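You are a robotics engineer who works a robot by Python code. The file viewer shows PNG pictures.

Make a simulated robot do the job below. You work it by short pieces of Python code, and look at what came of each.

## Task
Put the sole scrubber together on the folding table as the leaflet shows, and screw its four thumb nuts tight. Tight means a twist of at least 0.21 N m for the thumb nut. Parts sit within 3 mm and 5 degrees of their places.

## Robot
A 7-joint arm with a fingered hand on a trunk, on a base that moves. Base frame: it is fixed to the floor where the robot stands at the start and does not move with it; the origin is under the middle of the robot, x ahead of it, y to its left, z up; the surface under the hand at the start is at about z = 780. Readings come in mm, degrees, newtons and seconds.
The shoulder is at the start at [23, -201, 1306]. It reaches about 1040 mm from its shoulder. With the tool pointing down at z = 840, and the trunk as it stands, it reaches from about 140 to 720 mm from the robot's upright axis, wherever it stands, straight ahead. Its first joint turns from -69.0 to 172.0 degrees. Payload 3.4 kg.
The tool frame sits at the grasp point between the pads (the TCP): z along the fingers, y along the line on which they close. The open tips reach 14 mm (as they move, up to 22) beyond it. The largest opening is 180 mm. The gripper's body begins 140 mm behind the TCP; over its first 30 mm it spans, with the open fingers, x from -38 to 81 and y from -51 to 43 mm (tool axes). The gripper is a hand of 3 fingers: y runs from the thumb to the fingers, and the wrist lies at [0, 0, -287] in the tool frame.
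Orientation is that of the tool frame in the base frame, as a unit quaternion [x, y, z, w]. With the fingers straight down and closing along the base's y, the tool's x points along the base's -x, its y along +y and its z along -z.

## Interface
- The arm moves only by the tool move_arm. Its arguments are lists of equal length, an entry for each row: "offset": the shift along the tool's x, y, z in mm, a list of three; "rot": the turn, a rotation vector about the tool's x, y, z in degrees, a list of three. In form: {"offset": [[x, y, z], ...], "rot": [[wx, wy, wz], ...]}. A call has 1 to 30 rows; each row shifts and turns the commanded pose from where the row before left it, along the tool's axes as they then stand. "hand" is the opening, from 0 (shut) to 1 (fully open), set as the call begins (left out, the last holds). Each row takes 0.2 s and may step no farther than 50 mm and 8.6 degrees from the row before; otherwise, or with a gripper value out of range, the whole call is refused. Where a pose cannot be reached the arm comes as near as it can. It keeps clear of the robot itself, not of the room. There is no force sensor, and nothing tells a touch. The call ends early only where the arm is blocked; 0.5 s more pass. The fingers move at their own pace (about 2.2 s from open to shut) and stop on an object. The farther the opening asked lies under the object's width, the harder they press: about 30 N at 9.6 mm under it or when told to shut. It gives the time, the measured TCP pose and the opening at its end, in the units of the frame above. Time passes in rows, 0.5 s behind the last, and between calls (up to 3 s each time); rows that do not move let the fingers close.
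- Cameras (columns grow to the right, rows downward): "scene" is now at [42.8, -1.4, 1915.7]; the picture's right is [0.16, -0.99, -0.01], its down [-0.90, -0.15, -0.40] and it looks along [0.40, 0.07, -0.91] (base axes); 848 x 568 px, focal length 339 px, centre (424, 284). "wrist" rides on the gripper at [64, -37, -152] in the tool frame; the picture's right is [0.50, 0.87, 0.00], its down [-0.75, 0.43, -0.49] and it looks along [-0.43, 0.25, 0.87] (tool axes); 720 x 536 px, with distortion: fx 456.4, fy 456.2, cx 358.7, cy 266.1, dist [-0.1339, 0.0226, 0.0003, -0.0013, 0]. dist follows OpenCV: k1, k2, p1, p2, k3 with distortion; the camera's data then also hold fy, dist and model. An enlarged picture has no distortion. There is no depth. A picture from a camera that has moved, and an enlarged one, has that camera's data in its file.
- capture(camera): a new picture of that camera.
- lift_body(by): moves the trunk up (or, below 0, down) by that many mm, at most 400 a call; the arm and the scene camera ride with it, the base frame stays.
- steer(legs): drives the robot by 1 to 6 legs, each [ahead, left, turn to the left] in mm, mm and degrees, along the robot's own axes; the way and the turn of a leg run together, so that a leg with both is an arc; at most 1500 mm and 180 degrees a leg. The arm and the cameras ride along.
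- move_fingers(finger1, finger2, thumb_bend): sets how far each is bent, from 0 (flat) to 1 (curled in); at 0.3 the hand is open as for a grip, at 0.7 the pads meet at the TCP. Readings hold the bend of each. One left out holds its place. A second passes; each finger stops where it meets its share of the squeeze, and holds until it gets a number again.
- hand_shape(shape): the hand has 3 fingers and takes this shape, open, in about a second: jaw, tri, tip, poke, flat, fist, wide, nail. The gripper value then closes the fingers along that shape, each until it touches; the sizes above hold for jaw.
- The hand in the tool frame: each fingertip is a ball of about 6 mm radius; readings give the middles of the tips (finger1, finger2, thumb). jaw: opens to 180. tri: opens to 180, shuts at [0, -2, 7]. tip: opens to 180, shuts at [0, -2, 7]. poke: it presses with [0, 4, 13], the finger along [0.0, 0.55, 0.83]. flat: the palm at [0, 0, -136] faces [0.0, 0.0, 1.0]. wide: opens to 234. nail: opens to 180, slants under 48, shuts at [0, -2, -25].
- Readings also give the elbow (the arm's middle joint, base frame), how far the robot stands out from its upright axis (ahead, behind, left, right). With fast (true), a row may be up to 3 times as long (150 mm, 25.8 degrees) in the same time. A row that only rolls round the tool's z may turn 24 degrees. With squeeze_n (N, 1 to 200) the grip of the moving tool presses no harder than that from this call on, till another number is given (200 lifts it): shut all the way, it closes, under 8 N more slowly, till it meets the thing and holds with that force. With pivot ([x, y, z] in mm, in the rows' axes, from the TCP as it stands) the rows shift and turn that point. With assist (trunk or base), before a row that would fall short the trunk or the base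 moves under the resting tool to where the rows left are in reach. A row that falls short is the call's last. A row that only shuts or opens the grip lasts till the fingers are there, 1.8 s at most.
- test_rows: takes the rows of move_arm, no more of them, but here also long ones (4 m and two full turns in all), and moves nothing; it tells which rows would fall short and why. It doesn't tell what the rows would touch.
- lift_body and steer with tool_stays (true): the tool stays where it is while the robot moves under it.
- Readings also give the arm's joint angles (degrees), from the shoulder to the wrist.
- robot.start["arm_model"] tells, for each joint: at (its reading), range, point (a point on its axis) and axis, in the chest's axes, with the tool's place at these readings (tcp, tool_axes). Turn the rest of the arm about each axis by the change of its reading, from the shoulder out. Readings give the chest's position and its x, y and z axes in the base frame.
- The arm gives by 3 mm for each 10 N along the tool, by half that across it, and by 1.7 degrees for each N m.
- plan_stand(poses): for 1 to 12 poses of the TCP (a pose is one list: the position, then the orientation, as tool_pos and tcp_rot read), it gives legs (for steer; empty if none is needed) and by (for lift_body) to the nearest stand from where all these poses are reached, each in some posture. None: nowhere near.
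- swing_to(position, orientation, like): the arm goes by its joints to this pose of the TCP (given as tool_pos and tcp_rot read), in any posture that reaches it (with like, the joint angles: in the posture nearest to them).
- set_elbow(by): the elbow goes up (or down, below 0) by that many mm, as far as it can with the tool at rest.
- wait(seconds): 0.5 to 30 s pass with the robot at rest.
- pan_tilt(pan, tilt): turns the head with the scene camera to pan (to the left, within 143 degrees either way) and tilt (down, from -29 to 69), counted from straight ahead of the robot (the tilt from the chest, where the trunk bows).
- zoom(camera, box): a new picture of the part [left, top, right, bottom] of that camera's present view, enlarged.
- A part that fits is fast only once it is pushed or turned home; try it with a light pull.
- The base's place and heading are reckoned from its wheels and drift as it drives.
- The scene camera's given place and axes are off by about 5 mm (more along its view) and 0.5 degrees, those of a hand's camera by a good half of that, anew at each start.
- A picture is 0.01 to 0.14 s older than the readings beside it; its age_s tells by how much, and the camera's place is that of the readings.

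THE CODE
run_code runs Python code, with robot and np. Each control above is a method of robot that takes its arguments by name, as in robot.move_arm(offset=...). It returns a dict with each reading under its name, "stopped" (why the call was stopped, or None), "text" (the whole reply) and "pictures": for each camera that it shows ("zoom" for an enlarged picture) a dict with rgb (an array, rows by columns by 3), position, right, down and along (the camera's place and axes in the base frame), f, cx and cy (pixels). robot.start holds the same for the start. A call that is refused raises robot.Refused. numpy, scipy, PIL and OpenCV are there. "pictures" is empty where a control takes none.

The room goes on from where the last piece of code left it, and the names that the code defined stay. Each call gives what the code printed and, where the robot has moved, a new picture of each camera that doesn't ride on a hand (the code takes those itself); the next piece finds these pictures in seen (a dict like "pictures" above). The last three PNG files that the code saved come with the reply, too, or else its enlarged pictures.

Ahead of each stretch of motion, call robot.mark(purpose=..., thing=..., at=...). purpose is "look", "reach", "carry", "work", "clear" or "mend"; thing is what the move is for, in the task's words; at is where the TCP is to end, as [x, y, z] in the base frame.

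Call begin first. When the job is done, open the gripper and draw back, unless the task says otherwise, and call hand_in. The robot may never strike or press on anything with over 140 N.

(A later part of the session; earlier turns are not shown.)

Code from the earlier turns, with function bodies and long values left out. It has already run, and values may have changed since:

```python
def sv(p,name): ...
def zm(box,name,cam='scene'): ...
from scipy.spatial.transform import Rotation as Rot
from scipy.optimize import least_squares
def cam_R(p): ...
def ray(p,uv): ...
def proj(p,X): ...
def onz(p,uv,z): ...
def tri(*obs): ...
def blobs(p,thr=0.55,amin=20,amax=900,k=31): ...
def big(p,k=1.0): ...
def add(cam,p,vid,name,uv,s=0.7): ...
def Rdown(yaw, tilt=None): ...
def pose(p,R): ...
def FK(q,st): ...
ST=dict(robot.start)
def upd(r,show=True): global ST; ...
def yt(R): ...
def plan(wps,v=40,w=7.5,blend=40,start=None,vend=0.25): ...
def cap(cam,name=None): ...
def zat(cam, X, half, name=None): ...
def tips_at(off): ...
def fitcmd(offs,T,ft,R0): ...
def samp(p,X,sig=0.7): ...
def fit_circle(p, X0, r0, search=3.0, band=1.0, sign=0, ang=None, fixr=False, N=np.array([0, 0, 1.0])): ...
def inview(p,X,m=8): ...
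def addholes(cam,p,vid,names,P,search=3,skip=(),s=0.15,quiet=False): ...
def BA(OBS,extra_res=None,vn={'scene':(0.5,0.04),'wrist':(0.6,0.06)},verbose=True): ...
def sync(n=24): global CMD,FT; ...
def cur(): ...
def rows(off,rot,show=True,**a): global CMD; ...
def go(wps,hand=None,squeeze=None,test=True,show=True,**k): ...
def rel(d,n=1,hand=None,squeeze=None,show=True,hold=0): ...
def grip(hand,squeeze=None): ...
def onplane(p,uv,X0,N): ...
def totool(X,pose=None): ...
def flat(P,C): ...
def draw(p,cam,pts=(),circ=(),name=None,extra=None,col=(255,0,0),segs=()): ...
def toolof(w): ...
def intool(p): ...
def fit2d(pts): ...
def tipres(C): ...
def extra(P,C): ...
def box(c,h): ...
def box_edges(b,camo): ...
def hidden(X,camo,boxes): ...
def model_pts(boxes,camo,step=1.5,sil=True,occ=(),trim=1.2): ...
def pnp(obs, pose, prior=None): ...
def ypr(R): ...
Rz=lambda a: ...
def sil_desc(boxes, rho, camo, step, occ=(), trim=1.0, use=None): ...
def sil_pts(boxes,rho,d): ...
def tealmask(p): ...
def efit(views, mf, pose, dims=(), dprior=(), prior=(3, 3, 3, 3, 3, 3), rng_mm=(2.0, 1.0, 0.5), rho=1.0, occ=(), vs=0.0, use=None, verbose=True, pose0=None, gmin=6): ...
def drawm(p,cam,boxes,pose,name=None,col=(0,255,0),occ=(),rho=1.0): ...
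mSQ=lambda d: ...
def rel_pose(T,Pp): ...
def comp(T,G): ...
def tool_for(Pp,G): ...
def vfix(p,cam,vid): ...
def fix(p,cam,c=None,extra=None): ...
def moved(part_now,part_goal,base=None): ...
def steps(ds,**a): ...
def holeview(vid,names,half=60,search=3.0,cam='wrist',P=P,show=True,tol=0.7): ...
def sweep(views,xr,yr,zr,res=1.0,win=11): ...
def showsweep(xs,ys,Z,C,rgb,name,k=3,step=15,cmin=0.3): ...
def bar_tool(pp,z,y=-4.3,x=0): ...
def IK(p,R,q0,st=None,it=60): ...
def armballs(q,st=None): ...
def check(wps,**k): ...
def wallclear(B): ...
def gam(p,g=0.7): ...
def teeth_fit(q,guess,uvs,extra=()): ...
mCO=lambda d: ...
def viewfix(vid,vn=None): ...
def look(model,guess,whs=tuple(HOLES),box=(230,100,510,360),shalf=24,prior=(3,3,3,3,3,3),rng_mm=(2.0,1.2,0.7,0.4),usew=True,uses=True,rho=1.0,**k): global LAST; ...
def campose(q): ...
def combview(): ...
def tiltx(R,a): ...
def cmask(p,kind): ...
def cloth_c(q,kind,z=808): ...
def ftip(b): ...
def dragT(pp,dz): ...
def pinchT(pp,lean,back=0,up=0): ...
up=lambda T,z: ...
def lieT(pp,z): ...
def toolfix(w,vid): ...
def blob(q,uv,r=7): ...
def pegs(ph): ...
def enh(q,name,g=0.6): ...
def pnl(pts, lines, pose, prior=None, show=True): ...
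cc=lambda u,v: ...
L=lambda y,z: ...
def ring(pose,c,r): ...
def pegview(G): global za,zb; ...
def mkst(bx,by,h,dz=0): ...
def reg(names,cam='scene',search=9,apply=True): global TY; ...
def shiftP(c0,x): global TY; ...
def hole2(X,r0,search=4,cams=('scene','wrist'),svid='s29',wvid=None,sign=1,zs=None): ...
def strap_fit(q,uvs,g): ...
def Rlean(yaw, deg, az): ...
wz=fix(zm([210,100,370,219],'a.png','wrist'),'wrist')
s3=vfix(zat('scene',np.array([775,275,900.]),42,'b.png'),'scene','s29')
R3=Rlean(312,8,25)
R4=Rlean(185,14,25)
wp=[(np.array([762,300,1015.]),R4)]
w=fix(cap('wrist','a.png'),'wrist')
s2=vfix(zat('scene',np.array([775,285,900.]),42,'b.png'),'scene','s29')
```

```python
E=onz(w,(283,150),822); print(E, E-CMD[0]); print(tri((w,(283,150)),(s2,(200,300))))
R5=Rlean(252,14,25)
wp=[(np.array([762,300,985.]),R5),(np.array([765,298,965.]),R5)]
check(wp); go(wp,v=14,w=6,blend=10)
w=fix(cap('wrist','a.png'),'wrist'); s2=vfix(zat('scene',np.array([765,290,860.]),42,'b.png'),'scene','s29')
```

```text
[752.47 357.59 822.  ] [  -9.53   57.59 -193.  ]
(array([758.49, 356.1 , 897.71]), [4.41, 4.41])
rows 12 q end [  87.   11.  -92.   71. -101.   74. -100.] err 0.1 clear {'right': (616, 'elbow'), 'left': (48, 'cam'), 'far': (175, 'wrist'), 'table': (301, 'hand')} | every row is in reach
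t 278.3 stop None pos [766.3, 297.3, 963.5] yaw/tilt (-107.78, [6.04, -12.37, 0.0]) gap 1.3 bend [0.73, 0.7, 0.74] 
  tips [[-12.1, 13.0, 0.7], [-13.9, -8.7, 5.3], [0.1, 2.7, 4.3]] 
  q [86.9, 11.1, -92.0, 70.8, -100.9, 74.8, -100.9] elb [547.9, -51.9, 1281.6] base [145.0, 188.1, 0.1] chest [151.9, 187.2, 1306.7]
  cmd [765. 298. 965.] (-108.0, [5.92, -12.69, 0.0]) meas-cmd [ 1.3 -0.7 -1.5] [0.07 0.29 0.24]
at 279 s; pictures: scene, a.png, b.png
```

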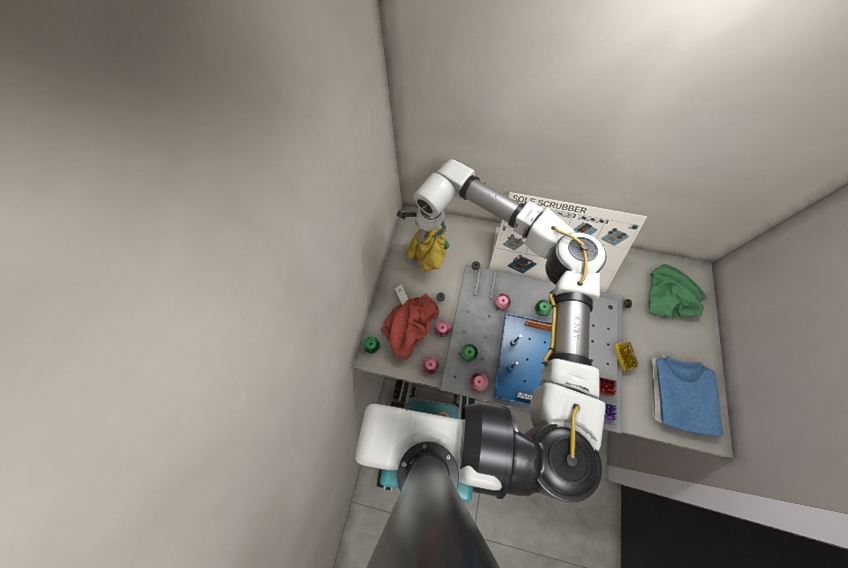

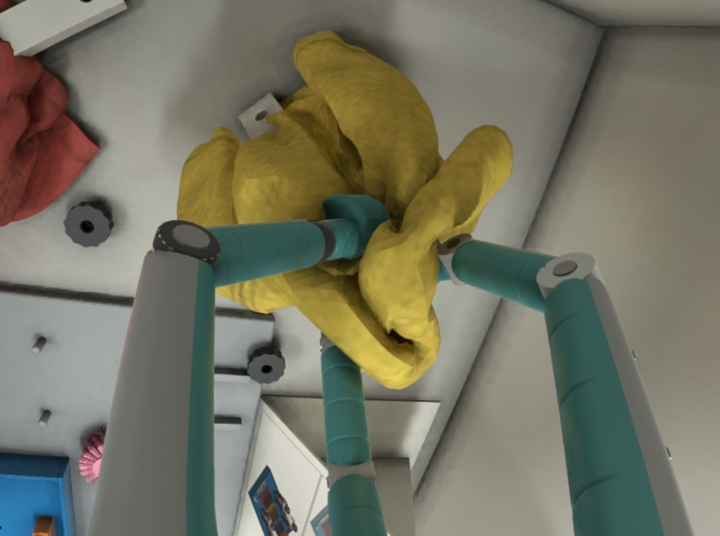

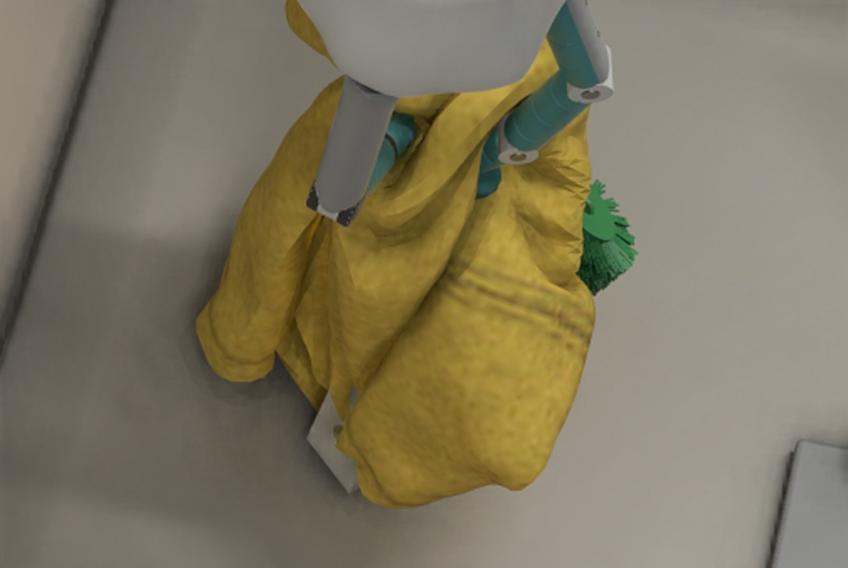

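```python
R6=Rlean(240,18,20)
wp=[(np.array([812,293,915.]),R6),(np.array([842,296,858.]),R6)]
check(wp); go(wp,v=12,blend=15)
w=fix(cap('wrist','a.png'),'wrist'); s2=vfix(zat('scene',np.array([785,290,820.]),48,'b.png'),'scene','s29')
```

```text
rows 6 q end [  78.    5.  -93.   50. -106.   62. -100.] err 0.2 clear {'right': (619, 'elbow'), 'left': (49, 'cam'), 'far': (125, 'wrist'), 'table': (192, 'hand')} | every row is in reach
t 282.7 stop None pos [841.4, 295.7, 856.4] yaw/tilt (-119.8, [6.32, -17.09, 0.0]) gap 0.0 bend [0.77, 0.74, 0.72] 
  tips [[-23.0, 8.7, -3.4], [-2.7, -18.9, 0.4], [0.8, 9.7, 2.6]] 
  q [77.7, 4.7, -93.5, 50.5, -106.6, 62.2, -99.9] elb [543.5, -9.2, 1215.5] base [145.0, 188.1, 0.1] chest [151.9, 187.4, 1306.7]
  cmd [842. 296. 858.] (-120.0, [6.16, -16.91, 0.0]) meas-cmd [-0.6 -0.3 -1.6] [ 0.1 -0.2  0.2]
at 283 s; pictures: scene, a.png, b.png
```

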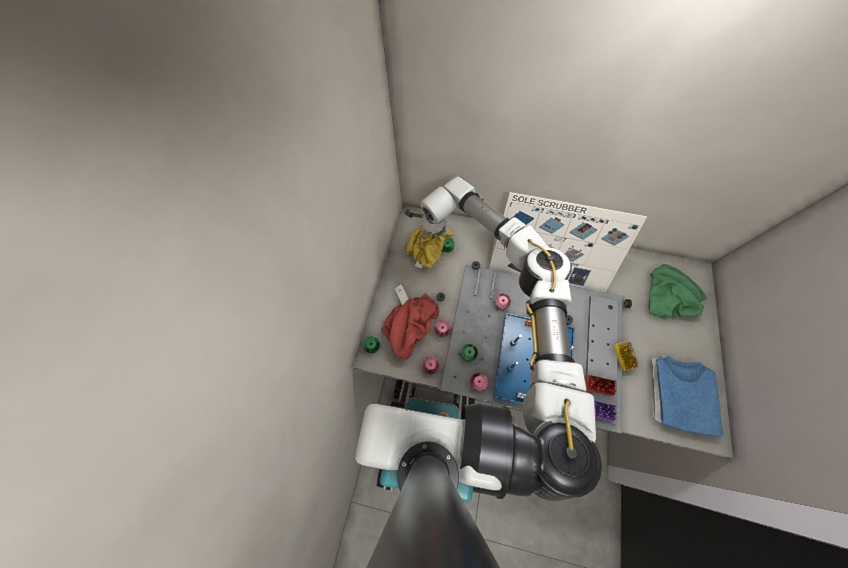

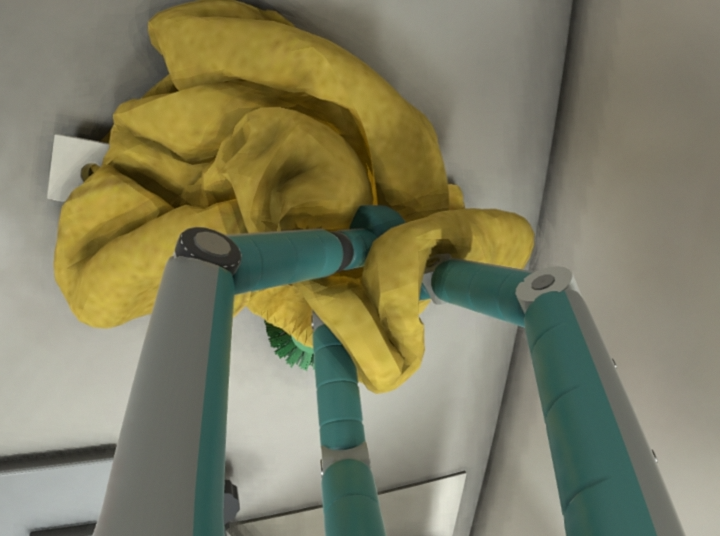

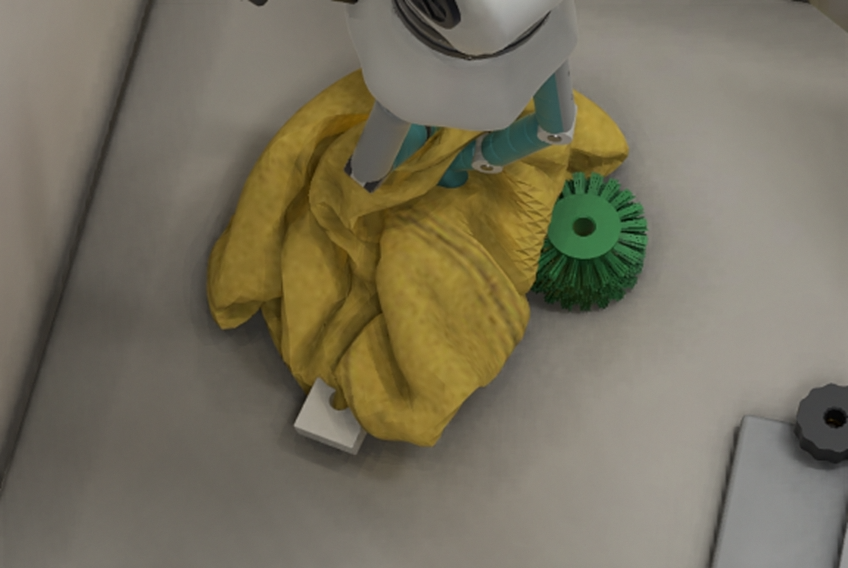

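```python
robot.mark(purpose='clear',thing='yellow shirt',at=[800,280,950])
rel([0,0,0],1,hand=0.4,hold=10)
w=fix(cap('wrist','a.png'),'wrist')
```

```text
t 286.1 stop None pos [841.4, 295.7, 856.9] yaw/tilt (-119.7, [6.33, -17.08, 0.0]) gap 22.5 bend [0.65, 0.65, 0.65] 
  tips [[16.0, 8.9, 7.4], [-15.3, 8.9, 7.4], [0.7, -16.1, 7.2]] 
  q [77.8, 4.7, -93.5, 50.6, -106.6, 62.3, -99.8] elb [543.5, -9.2, 1215.5] base [145.0, 188.1, 0.1] chest [151.9, 187.5, 1306.7]
  cmd [842. 296. 858.] (-120.0, [6.16, -16.91, 0.0]) meas-cmd [-0.6 -0.3 -1.1] [ 0.08 -0.2   0.3 ]
at 286 s; pictures: scene, a.png
```

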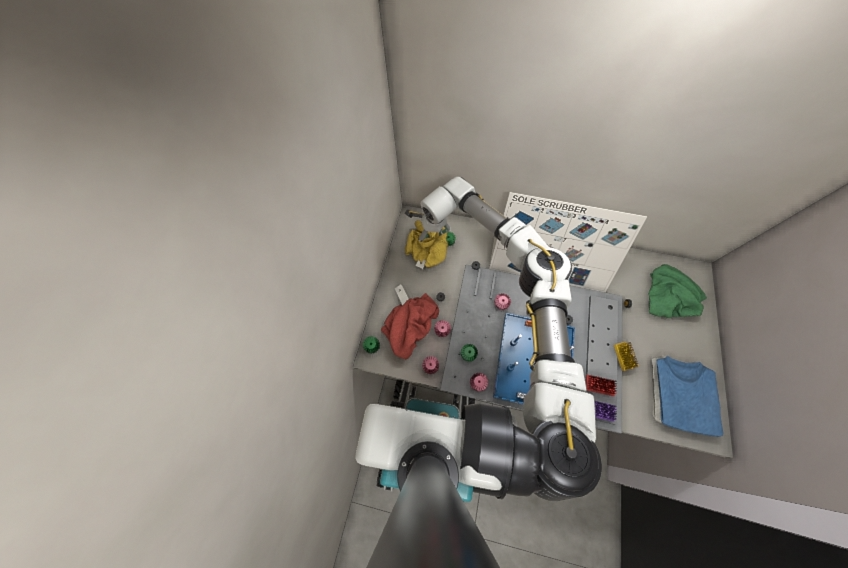

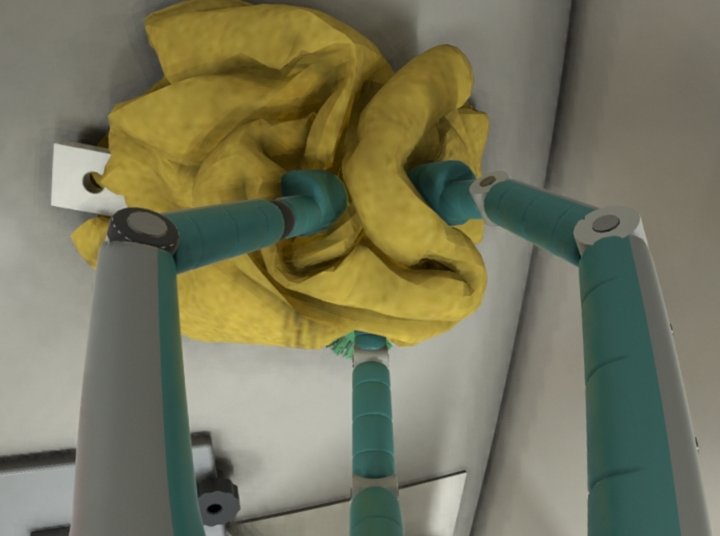

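```python
p,R=cur()
wp=[(p-R.apply([0,0,70]),R),(np.array([735,300,965.]),Rlean(225,16,50)),(np.array([625,345,900.]),Rlean(215,18,88))]
check(wp); go(wp,blend=30)
w=fix(cap('wrist','a.png'),'wrist'); s2=vfix(zat('scene',np.array([785,290,820.]),48,'b.png'),'scene','s29'); s3=vfix(zat('scene',np.array([600,350,800.]),30,'c.png'),'scene','s29')
```

```text
rows 10 q end [ 75.  17. -89.  86. -99.  68. -56.] err 0.1 clear {'right': (580, 'elbow'), 'left': (51, 'cam'), 'far': (128, 'wrist'), 'table': (208, 'hand')} | every row is in reach
t 288.7 stop None pos [624.9, 344.3, 899.5] yaw/tilt (-144.63, [18.44, -0.28, 0.0]) gap 22.3 bend [0.65, 0.65, 0.65] 
  tips [[16.4, 9.9, 6.5], [-15.8, 8.2, 7.9], [0.7, -16.1, 7.2]] 
  q [75.8, 16.6, -90.1, 86.2, -98.0, 67.5, -56.3] elb [533.8, -86.6, 1205.7] base [145.0, 188.1, 0.1] chest [150.9, 187.4, 1303.8]
  cmd [625. 345. 900.] (-145.0, [17.99, -0.63, 0.0]) meas-cmd [-0.1 -0.7 -0.5] [0.45 0.23 0.4 ]
at 289 s; pictures: scene, a.png, b.png, c.png
```

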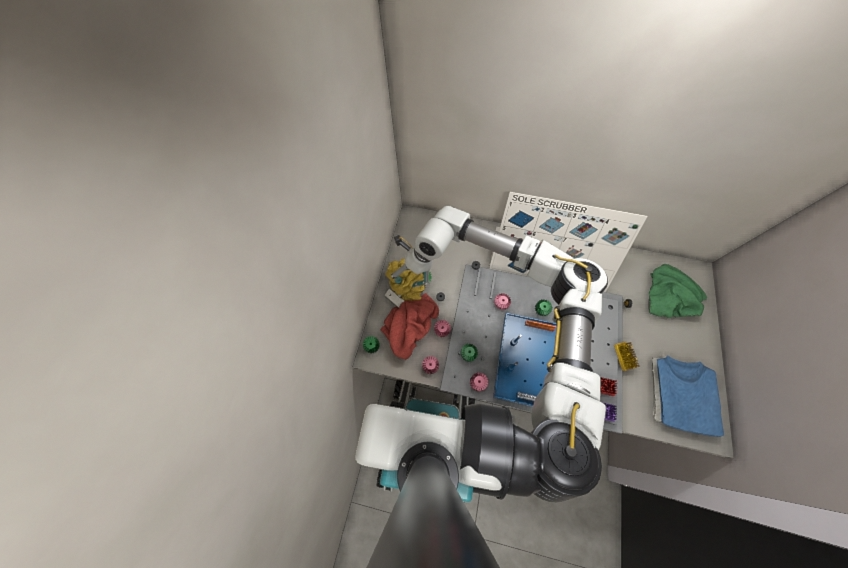

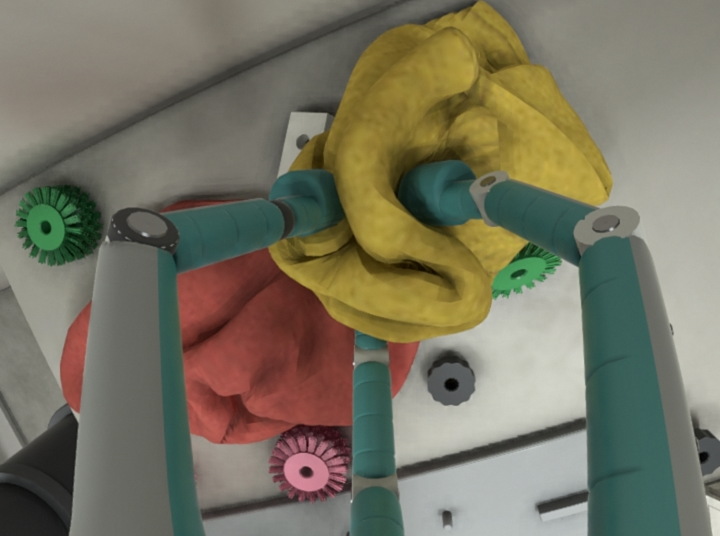

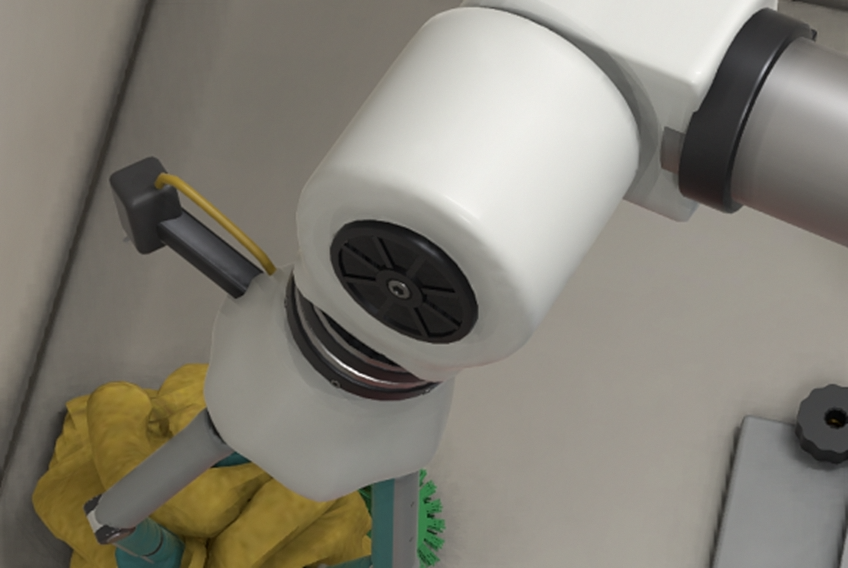

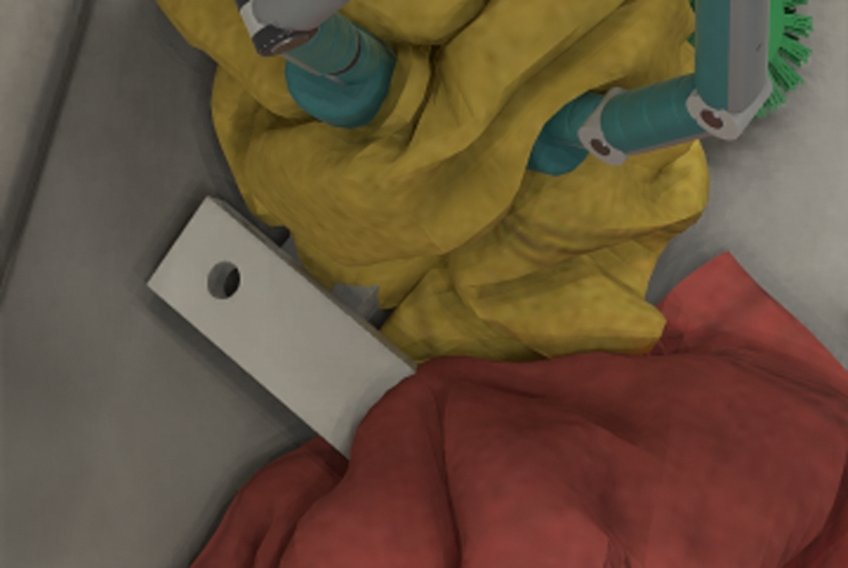

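```python
robot.mark(purpose='mend',thing='yellow shirt',at=[842,296,858])
wp=[(np.array([660,335,990.]),Rlean(228,15,55)),(np.array([755,300,1000.]),R5),(np.array([765,298,968.]),R5)]
check(wp); go(wp,v=22,w=6,blend=20)
w=fix(cap('wrist','a.png'),'wrist'); s2=vfix(zat('scene',np.array([740,290,850.]),55,'b.png'),'scene','s29')
```

```text
rows 9 q end [  88.   12.  -93.   71. -100.   74. -100.] err 0.1 clear {'right': (583, 'elbow'), 'left': (40, 'cam'), 'far': (175, 'wrist'), 'table': (249, 'hand')} | every row is in reach
t 292.4 stop None pos [764.8, 297.3, 967.2] yaw/tilt (-108.04, [5.84, -12.94, 0.0]) gap 22.7 bend [0.65, 0.65, 0.65] 
  tips [[16.4, 9.6, 6.7], [-16.1, 8.8, 7.5], [0.7, -16.1, 7.2]] 
  q [87.7, 11.3, -92.5, 71.4, -100.6, 74.8, -100.1] elb [550.8, -54.7, 1284.3] base [145.0, 188.1, 0.1] chest [151.4, 187.8, 1303.8]
  cmd [765. 298. 968.] (-108.0, [5.92, -12.69, 0.0]) meas-cmd [-0.2 -0.7 -0.8] [-0.06 -0.24 -0.06]
at 293 s; pictures: scene, a.png, b.png
```

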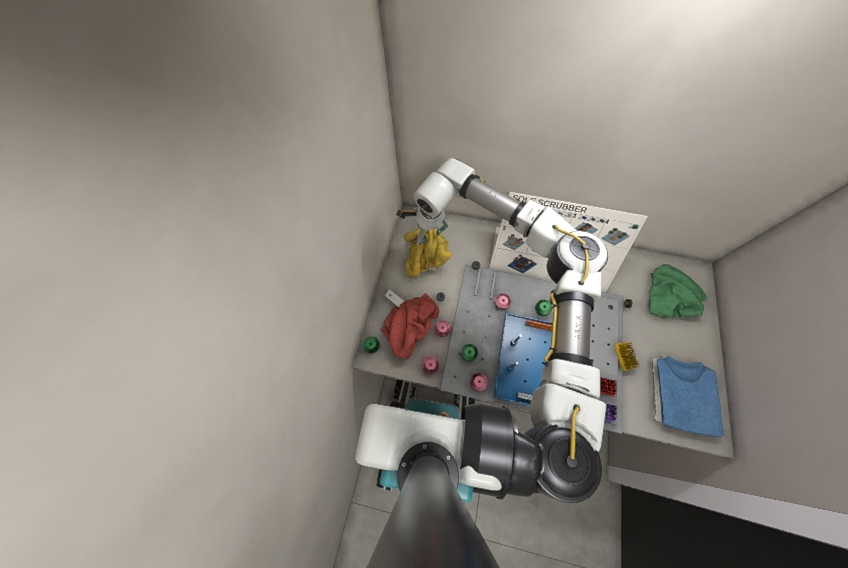

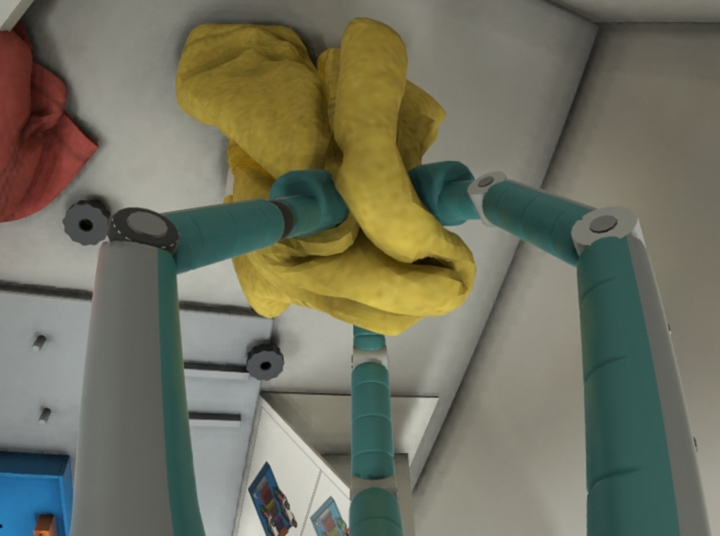

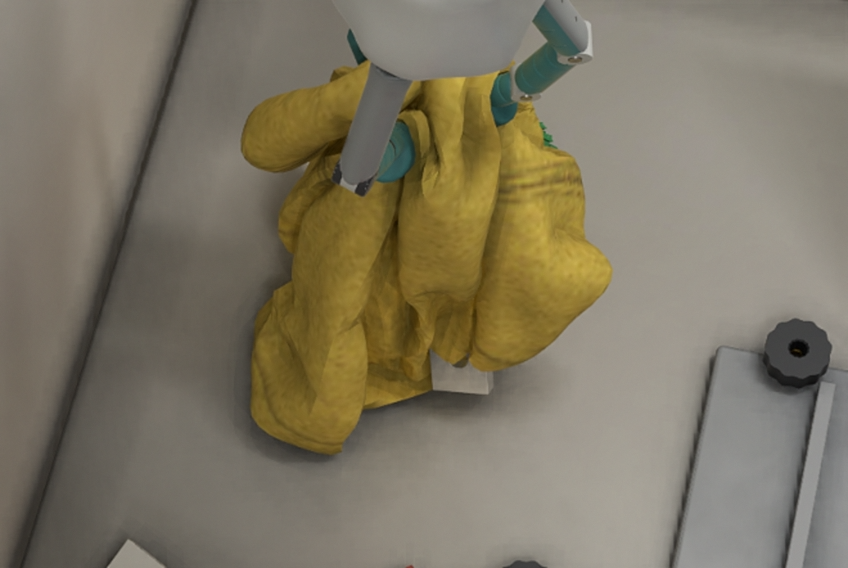

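```python
R6=Rlean(200,18,25)
wp=[(np.array([795,310,920.]),Rlean(220,16,25)),(np.array([830,320,860.]),R6)]
check(wp); go(wp,v=12,w=6,blend=15)
robot.mark(purpose='clear',thing='yellow shirt',at=[800,300,950])
rel([0,0,0],1,hand=0.5,hold=8)
w=fix(cap('wrist','a.png'),'wrist'); s2=vfix(zat('scene',np.array([785,290,820.]),48,'b.png'),'scene','s29')
```

```text
rows 10 q end [  77.    3.  -91.   51. -107.   63.  -59.] err 0.1 clear {'right': (618, 'elbow'), 'left': (44, 'cam'), 'far': (133, 'cam'), 'table': (192, 'hand')} | every row is in reach
t 295.7 stop None pos [830.7, 319.8, 858.4] yaw/tilt (-159.84, [7.53, -16.07, 0.0]) gap 22.7 bend [0.65, 0.65, 0.65] 
  tips [[16.4, 9.6, 6.7], [-15.3, 8.9, 6.6], [0.7, -16.1, 7.2]] 
  q [77.0, 3.4, -91.4, 51.1, -107.4, 63.4, -58.9] elb [543.6, 0.3, 1213.8] base [145.0, 188.1, 0.1] chest [151.5, 187.1, 1303.9]
  cmd [830. 320. 860.] (-160.0, [7.61, -16.31, 0.0]) meas-cmd [ 0.7 -0.2 -1.6] [-0.12  0.22  0.16]
t 298.4 stop None pos [830.8, 320.0, 858.6] yaw/tilt (-159.7, [7.69, -16.16, 0.0]) gap 89.2 bend [0.5, 0.5, 0.5] 
  tips [[43.8, 25.8, 7.2], [-45.0, 25.9, 7.5], [-0.2, -51.0, 6.3]] 
  q [77.0, 3.5, -91.4, 51.1, -107.4, 63.4, -58.9] elb [543.6, 0.3, 1213.8] base [145.0, 188.1, 0.1] chest [151.4, 187.1, 1303.9]
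  cmd [830. 320. 860.] (-160.0, [7.61, -16.31, 0.0]) meas-cmd [ 0.8  0.  -1.4] [-0.    0.11  0.31]
at 299 s; pictures: scene, a.png, b.png
```

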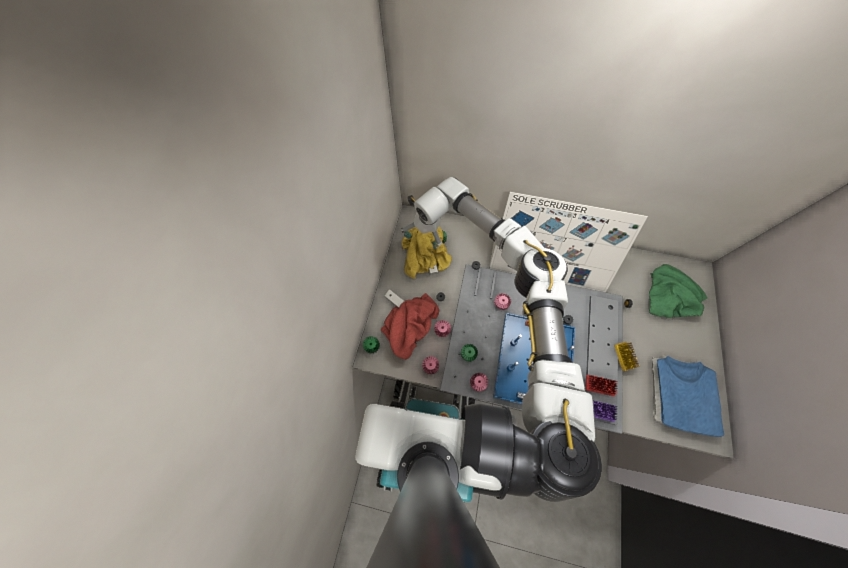

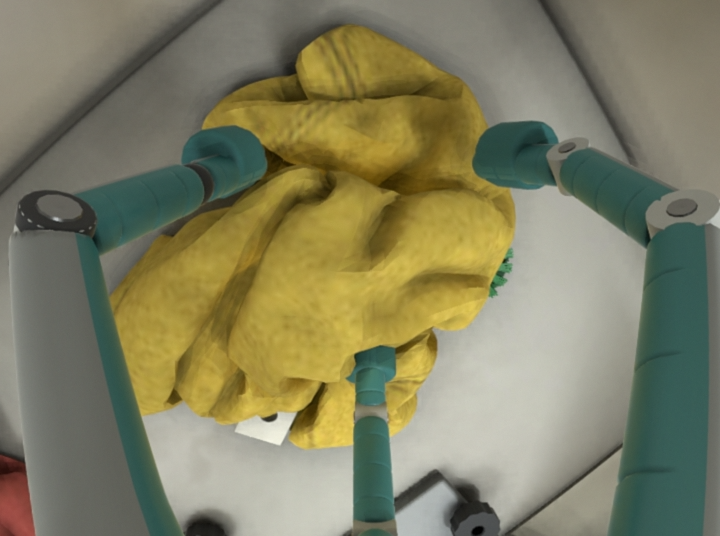

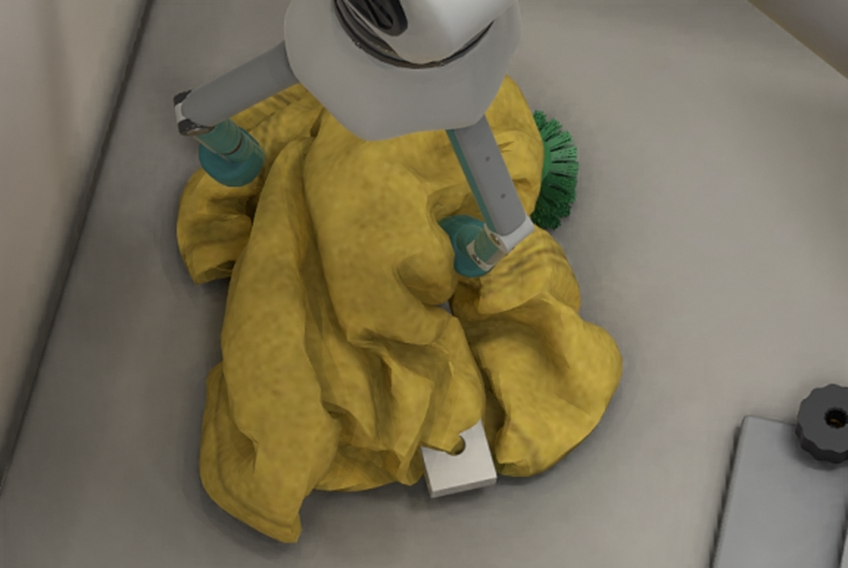

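```python
p,R=cur()
robot.mark(purpose='reach',thing='white strap (in the red shirt)',at=[590,380,805])
wp=[(p-R.apply([0,0,70]),R),(np.array([725,310,955.]),Rlean(215,18,50)),(np.array([592,355,890.]),Rlean(228,20,88))]
check(wp); go(wp,blend=30)
w=fix(cap('wrist','a.png'),'wrist'); s2=vfix(zat('scene',np.array([785,290,820.]),48,'b.png'),'scene','s29'); s3=vfix(zat('scene',np.array([580,370,800.]),24,'c.png'),'scene','s29')
```

```text
rows 10 q end [  75.   18.  -92.   92. -101.   64.  -64.] err 0.1 clear {'right': (571, 'elbow'), 'left': (47, 'cam'), 'far': (138, 'cam'), 'table': (209, 'hand')} | every row is in reach
t 302.6 stop None pos [591.8, 353.6, 888.7] yaw/tilt (-132.08, [20.24, -0.46, 0.0]) gap 89.3 bend [0.5, 0.5, 0.5] 
  tips [[43.8, 25.8, 7.2], [-45.0, 25.9, 7.5], [-0.2, -51.0, 6.3]] 
  q [74.4, 17.3, -91.3, 91.6, -101.1, 64.9, -63.9] elb [527.9, -92.4, 1197.9] base [145.0, 188.2, 0.1] chest [150.8, 186.0, 1304.7]
  cmd [592. 355. 890.] (-132.0, [19.99, -0.7, 0.0]) meas-cmd [-0.2 -1.4 -1.3] [ 0.25  0.26 -0.03]
at 303 s; pictures: scene, a.png, b.png, c.png
```

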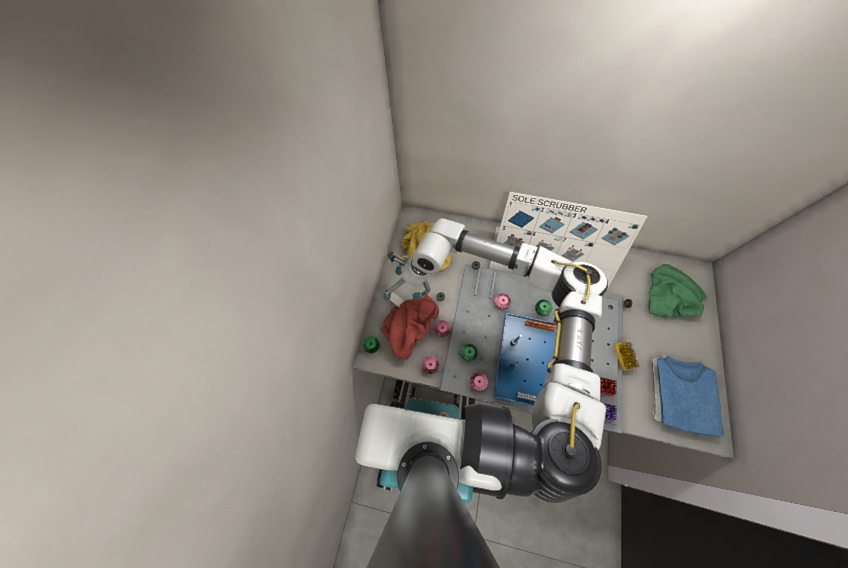

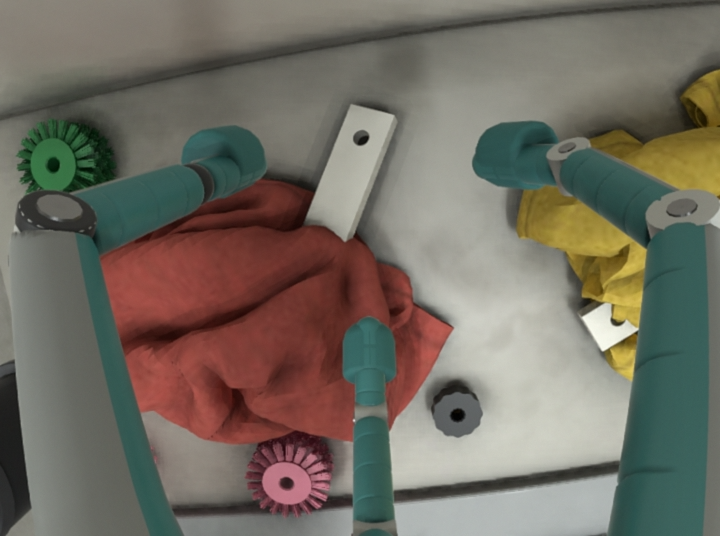

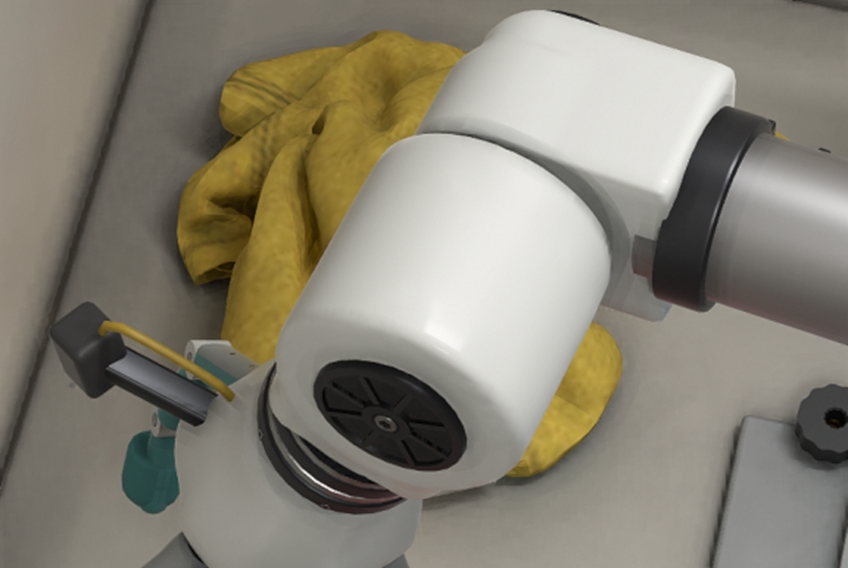

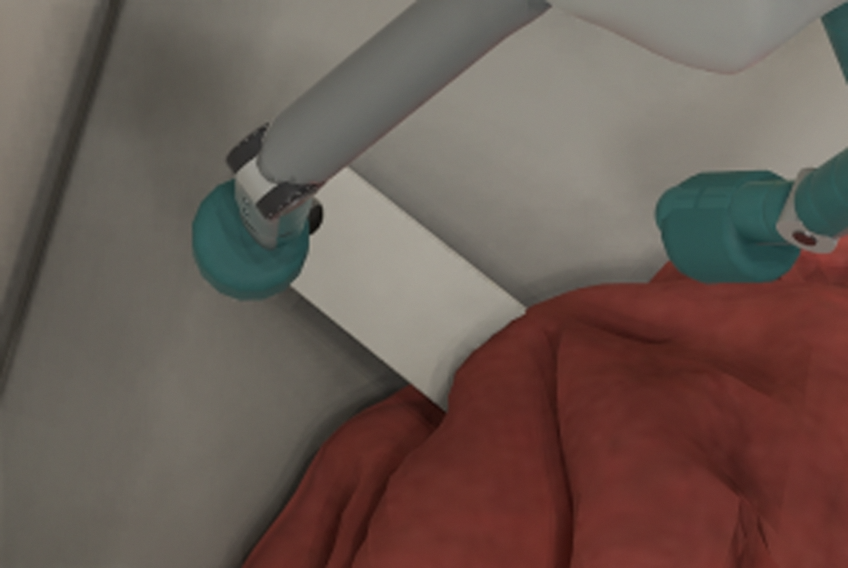

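```python
wz=fix(zm([270,95,470,244],'a.png','wrist'),'wrist')
```

```text
at 303 s; pictures: a.png
```

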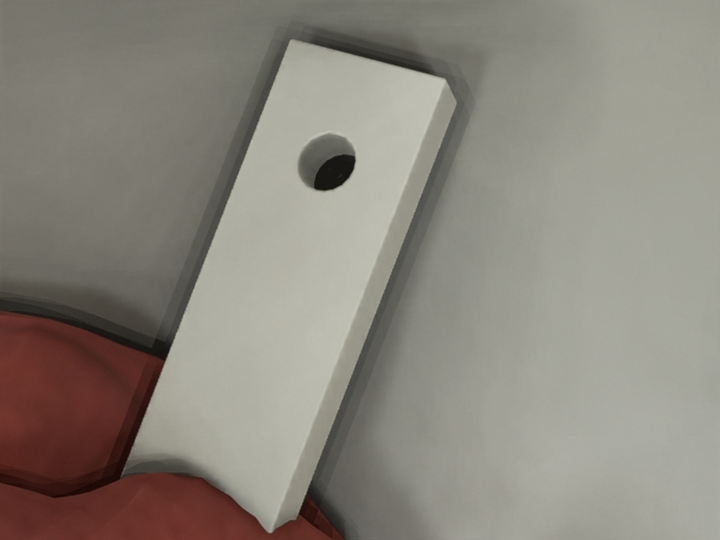

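```python
def strapfit(pts,lines,g,d0=(14,8,18),free=True):
    # pts: (q, fn(d)->X, uv, s); lines: (q, fn(d)->(A,B), uv, s); d=(half width, thickness, end to hole)
    def res(x):
        R=Rot.from_rotvec(x[3:6])*g[1]; p=g[0]+x[:3]; d=x[6:]; r=[]
        for q,f,uv,s in pts: r+=list((proj(q,p+R.apply(f(d)))-np.array(uv))/s)
        for q,f,uv,s in lines:
            A,B=f(d); a,b=proj(q,p+R.apply(A)),proj(q,p+R.apply(B)); e=(b-a)/np.linalg.norm(b-a); r.append((e[0]*(uv[1]-a[1])-e[1]*(uv[0]-a[0]))/s)
        return np.r_[r,(d-d0)/(3 if free else 0.01)]
    so=least_squares(res,np.r_[np.zeros(6),d0],loss='soft_l1'); x=so.x; print('res',so.fun.round(1),'d',x[6:])
    return (g[0]+x[:3],Rot.from_rotvec(x[3:6])*g[1])
pts=[(wz,lambda d:[42+d[2],d[0],0],(290,40),1.5),(wz,lambda d:[42+d[2],-d[0],0],(446,79),1.5),(wz,lambda d:[42+d[2],-d[0],-d[1]],(457,103),2),(wz,lambda d:[42,0,0],(327,162),1)]
EL=lambda sy,z:(lambda d:([-20,sy*d[0],z*d[1]],[40,sy*d[0],z*d[1]]))
lines=[(wz,EL(1,0),(121,475),1.5),(wz,EL(-1,0),(273,531),2),(wz,EL(-1,-1),(300,514),2),(s3,EL(1,0),(291,287),1.5),(s3,EL(1,0),(443,410),1.5),(s3,EL(-1,0),(352,169),1.5),(s3,EL(-1,0),(525,309),1.5)]
pts.append((s3,lambda d:[42,0,0],(306,214),3))
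ps=strapfit(pts,lines,(np.array([570,360,795.]),Rz(50))); print(ps[0],ypr(ps[1]),[ps[0]+ps[1].apply([x,0,0]) for x in(60,42,0,-15,-60)])
```

```text
res [-0.8  0.1  0.8  0.4  1.2 -0.5 -0.1  0.1 -1.3  0.   0.1  0.1 -0.1 -0.6 -0.6  2.2  0.4  0.   0.  -0.2] d [14.05  8.1  17.33]
[570.21 365.68 806.3 ] (59.22, [-19.21, -11.83, 0.0]) [array([602.03, 415.42, 795.63]), array([592.48, 400.5 , 798.83]), array([570.21, 365.68, 806.3 ]), array([562.26, 353.25, 808.97]), array([538.39, 315.94, 816.97])]
at 303 s; pictures: none, as the robot has not moved
```

```python
RS=Rot.from_matrix(np.array([[0,-1,0],[-1,0,0],[0,0,-1.]]).T)   # tool axes in strap frame
def strapT(ps,x=25,lam=33,roll=0,back=0,dz=0):
    R=ps[1]*Rot.from_rotvec(np.radians([roll,0,0]))*RS*Rot.from_rotvec(np.radians([lam,0,0])); X=ps[0]+ps[1].apply([x,0,-4+dz]); return (X-R.apply([0,11.5,7+back]),R)
Ts=strapT(ps,roll=5); print(Ts[0],yt(Ts[1]),Ts[1].apply([0,0,-287])+Ts[0],[Ts[0]+Ts[1].apply(t) for t in([27.6,16,7],[-27.6,16,7],[0,-10.5,7],[0,-62,-74])])
Tp=strapT(ps,roll=5,back=22); check([Tp,Ts])
```

```text
[585.8  393.4  808.65] (153.14, [12.58, -23.57, 0.0]) [ 471.97  332.65 1065.01] [array([605.71, 368.  , 803.63]), array([559.46, 394.53, 789.38]), array([592.51, 403.82, 806.26]), array([579.68, 430.5 , 897.57])]
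rows 13 q end [  60.    7.  -89.   97. -145.   78.   29.] err 0.2 clear {'right': (572, 'elbow'), 'left': (47, 'cam'), 'far': (288, 'wrist'), 'table': (131, 'hand')} | every row is in reach
at 303 s; pictures: scene
```

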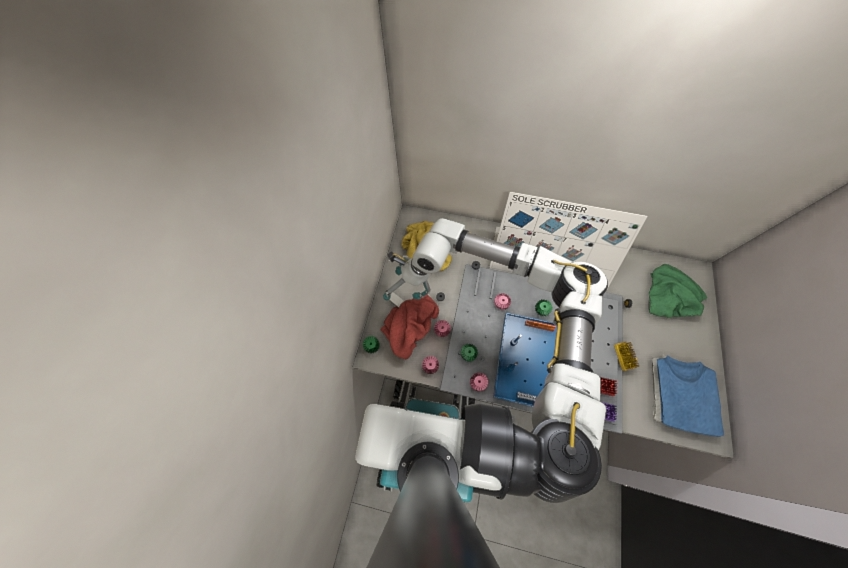

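```python
Ts=strapT(ps,roll=7,dz=1.5); Tp=strapT(ps,roll=7,dz=1.5,back=20)
go([(Tp[0]+[0,-6,22],Tp[1]),Tp],hand=0.263,blend=10)
w=cap('wrist'); wz=fix(zm([250,130,490,309],'a.png','wrist'),'wrist'); s3=vfix(zat('scene',np.array([590,385,800.]),24,'b.png'),'scene','s29')
def strapsegs(ps):
    c=lambda x,y,z:ps[0]+ps[1].apply([x,y,z]); return [np.array([c(-59.3,14,0),c(59.3,14,0),c(59.3,-14,0),c(-59.3,-14,0),c(-59.3,14,0)]),ring(ps,[42,0,0],4.6),ring(ps,[-42,0,0],4.6)]
draw(wz,None,segs=strapsegs(ps),name='a.png'); draw(s3,None,segs=strapsegs(ps),name='b.png'); print(toolof(w)[0]-CMD[0])
```

```text
t 305.7 stop None pos [577.3, 389.1, 827.7] yaw/tilt (152.47, [13.3, -21.94, 0.0]) gap 46.9 bend [0.59, 0.6, 0.59] 
  tips [[26.1, 15.2, 6.4], [-25.8, 15.5, 6.7], [0.3, -29.8, 6.7]] 
  q [61.9, 7.6, -89.1, 98.9, -141.2, 78.7, 30.3] elb [505.1, -30.4, 1119.9] base [145.0, 188.1, 0.1] chest [151.4, 187.9, 1304.6]
  cmd [578.42 389.17 828.14] (152.38, [13.39, -22.05, 0.0]) meas-cmd [-1.12 -0.07 -0.44] [-0.12  0.09  0.08]
[-2.22 -0.44  0.13]
at 306 s; pictures: scene, a.png, b.png
```

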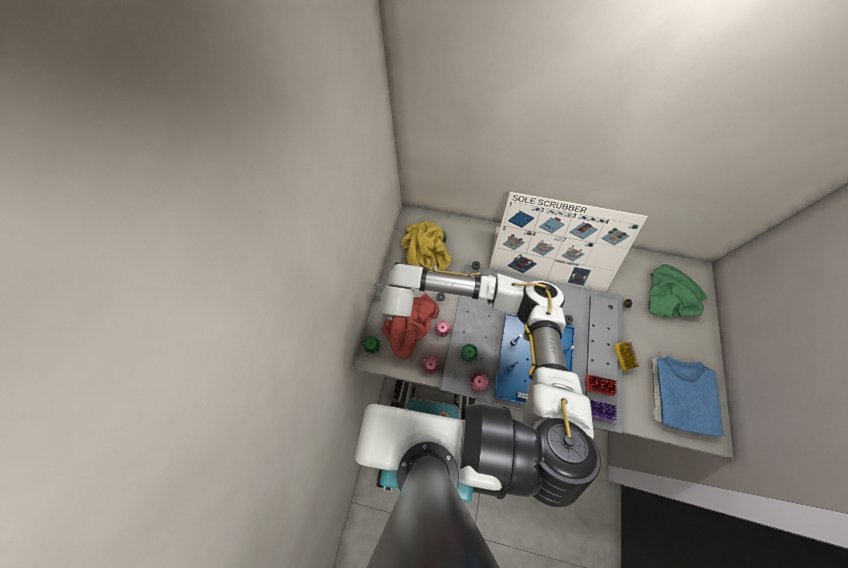

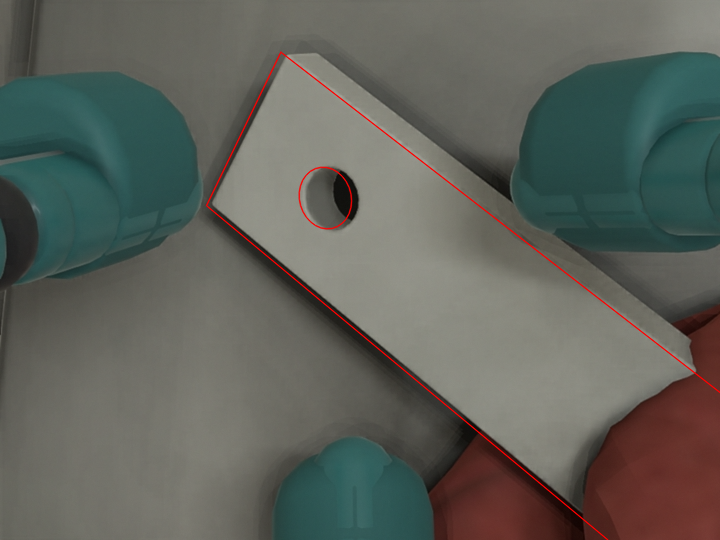

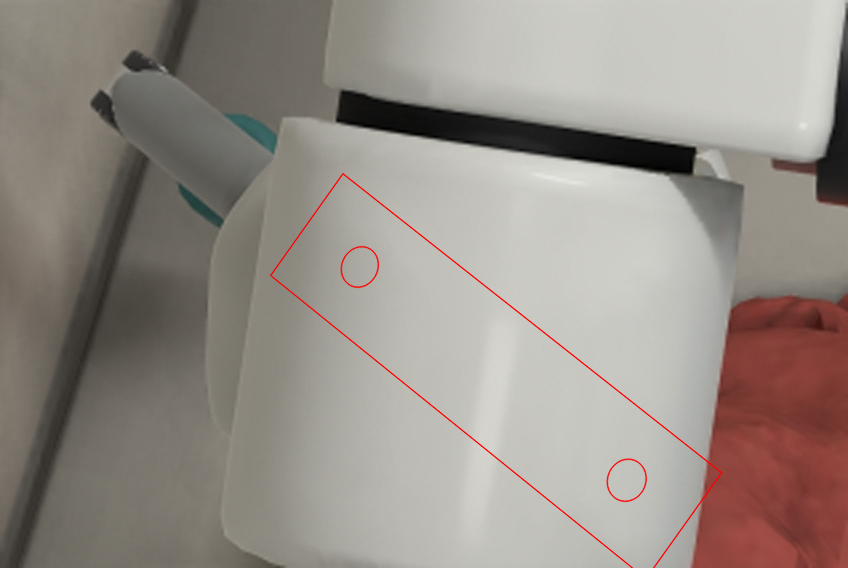

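```python
go([(Ts[0]+[1,0,0],Ts[1])],v=12)
upd(robot.move_fingers(finger1=0.645,finger2=0.645,thumb_bend=0.68))
zm([250,130,490,309],'c.png','wrist')
robot.mark(purpose='work',thing='white strap (in the red shirt)',at=[545,345,930])
go([(CMD[0]+[-8,-12,40],CMD[1])],v=12)
cap('wrist','a.png'); zm([250,130,490,309],'b.png','wrist')
```

```text
t 306.9 stop None pos [585.9, 392.8, 809.3] yaw/tilt (152.47, [13.28, -22.05, 0.0]) gap 46.9 bend [0.59, 0.6, 0.59] 
  tips [[26.1, 15.2, 6.4], [-25.8, 15.5, 6.7], [0.3, -29.8, 6.7]] 
  q [60.9, 7.0, -89.7, 95.6, -142.1, 76.3, 29.1] elb [502.1, -28.2, 1113.5] base [145.0, 188.1, 0.1] chest [151.5, 188.0, 1304.6]
  cmd [586.86 393.69 810.13] (152.38, [13.39, -22.05, 0.0]) meas-cmd [-0.96 -0.89 -0.83] [-0.15 -0.01  0.06]
t 308.0 stop None pos [585.9, 392.9, 809.6] yaw/tilt (152.47, [13.28, -22.05, 0.0]) gap 12.1 bend [0.64, 0.64, 0.68] 
  tips [[18.5, 10.1, 7.9], [-17.8, 10.3, 7.4], [-0.2, -10.9, 6.8]] 
  q [60.9, 7.0, -89.7, 95.7, -142.1, 76.3, 29.1] elb [498.9, -25.0, 1111.3] base [145.0, 188.1, 0.1] chest [151.4, 188.0, 1304.6]
t 310.0 stop None pos [579.7, 380.4, 851.4] yaw/tilt (152.47, [13.3, -21.94, 0.0]) gap 11.7 bend [0.64, 0.64, 0.68] 
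  tips [[16.8, 10.0, 8.5], [-17.2, 10.4, 7.1], [-0.2, -10.9, 6.8]] 
  q [63.5, 9.0, -87.8, 101.7, -139.4, 80.6, 30.3] elb [511.3, -38.0, 1132.7] base [145.0, 188.1, 0.1] chest [151.5, 188.0, 1304.6]
  cmd [578.86 381.69 850.13] (152.38, [13.39, -22.05, 0.0]) meas-cmd [ 0.84 -1.29  1.27] [-0.12  0.09  0.08]
at 310 s; pictures: scene, c.png, a.png, b.png
```

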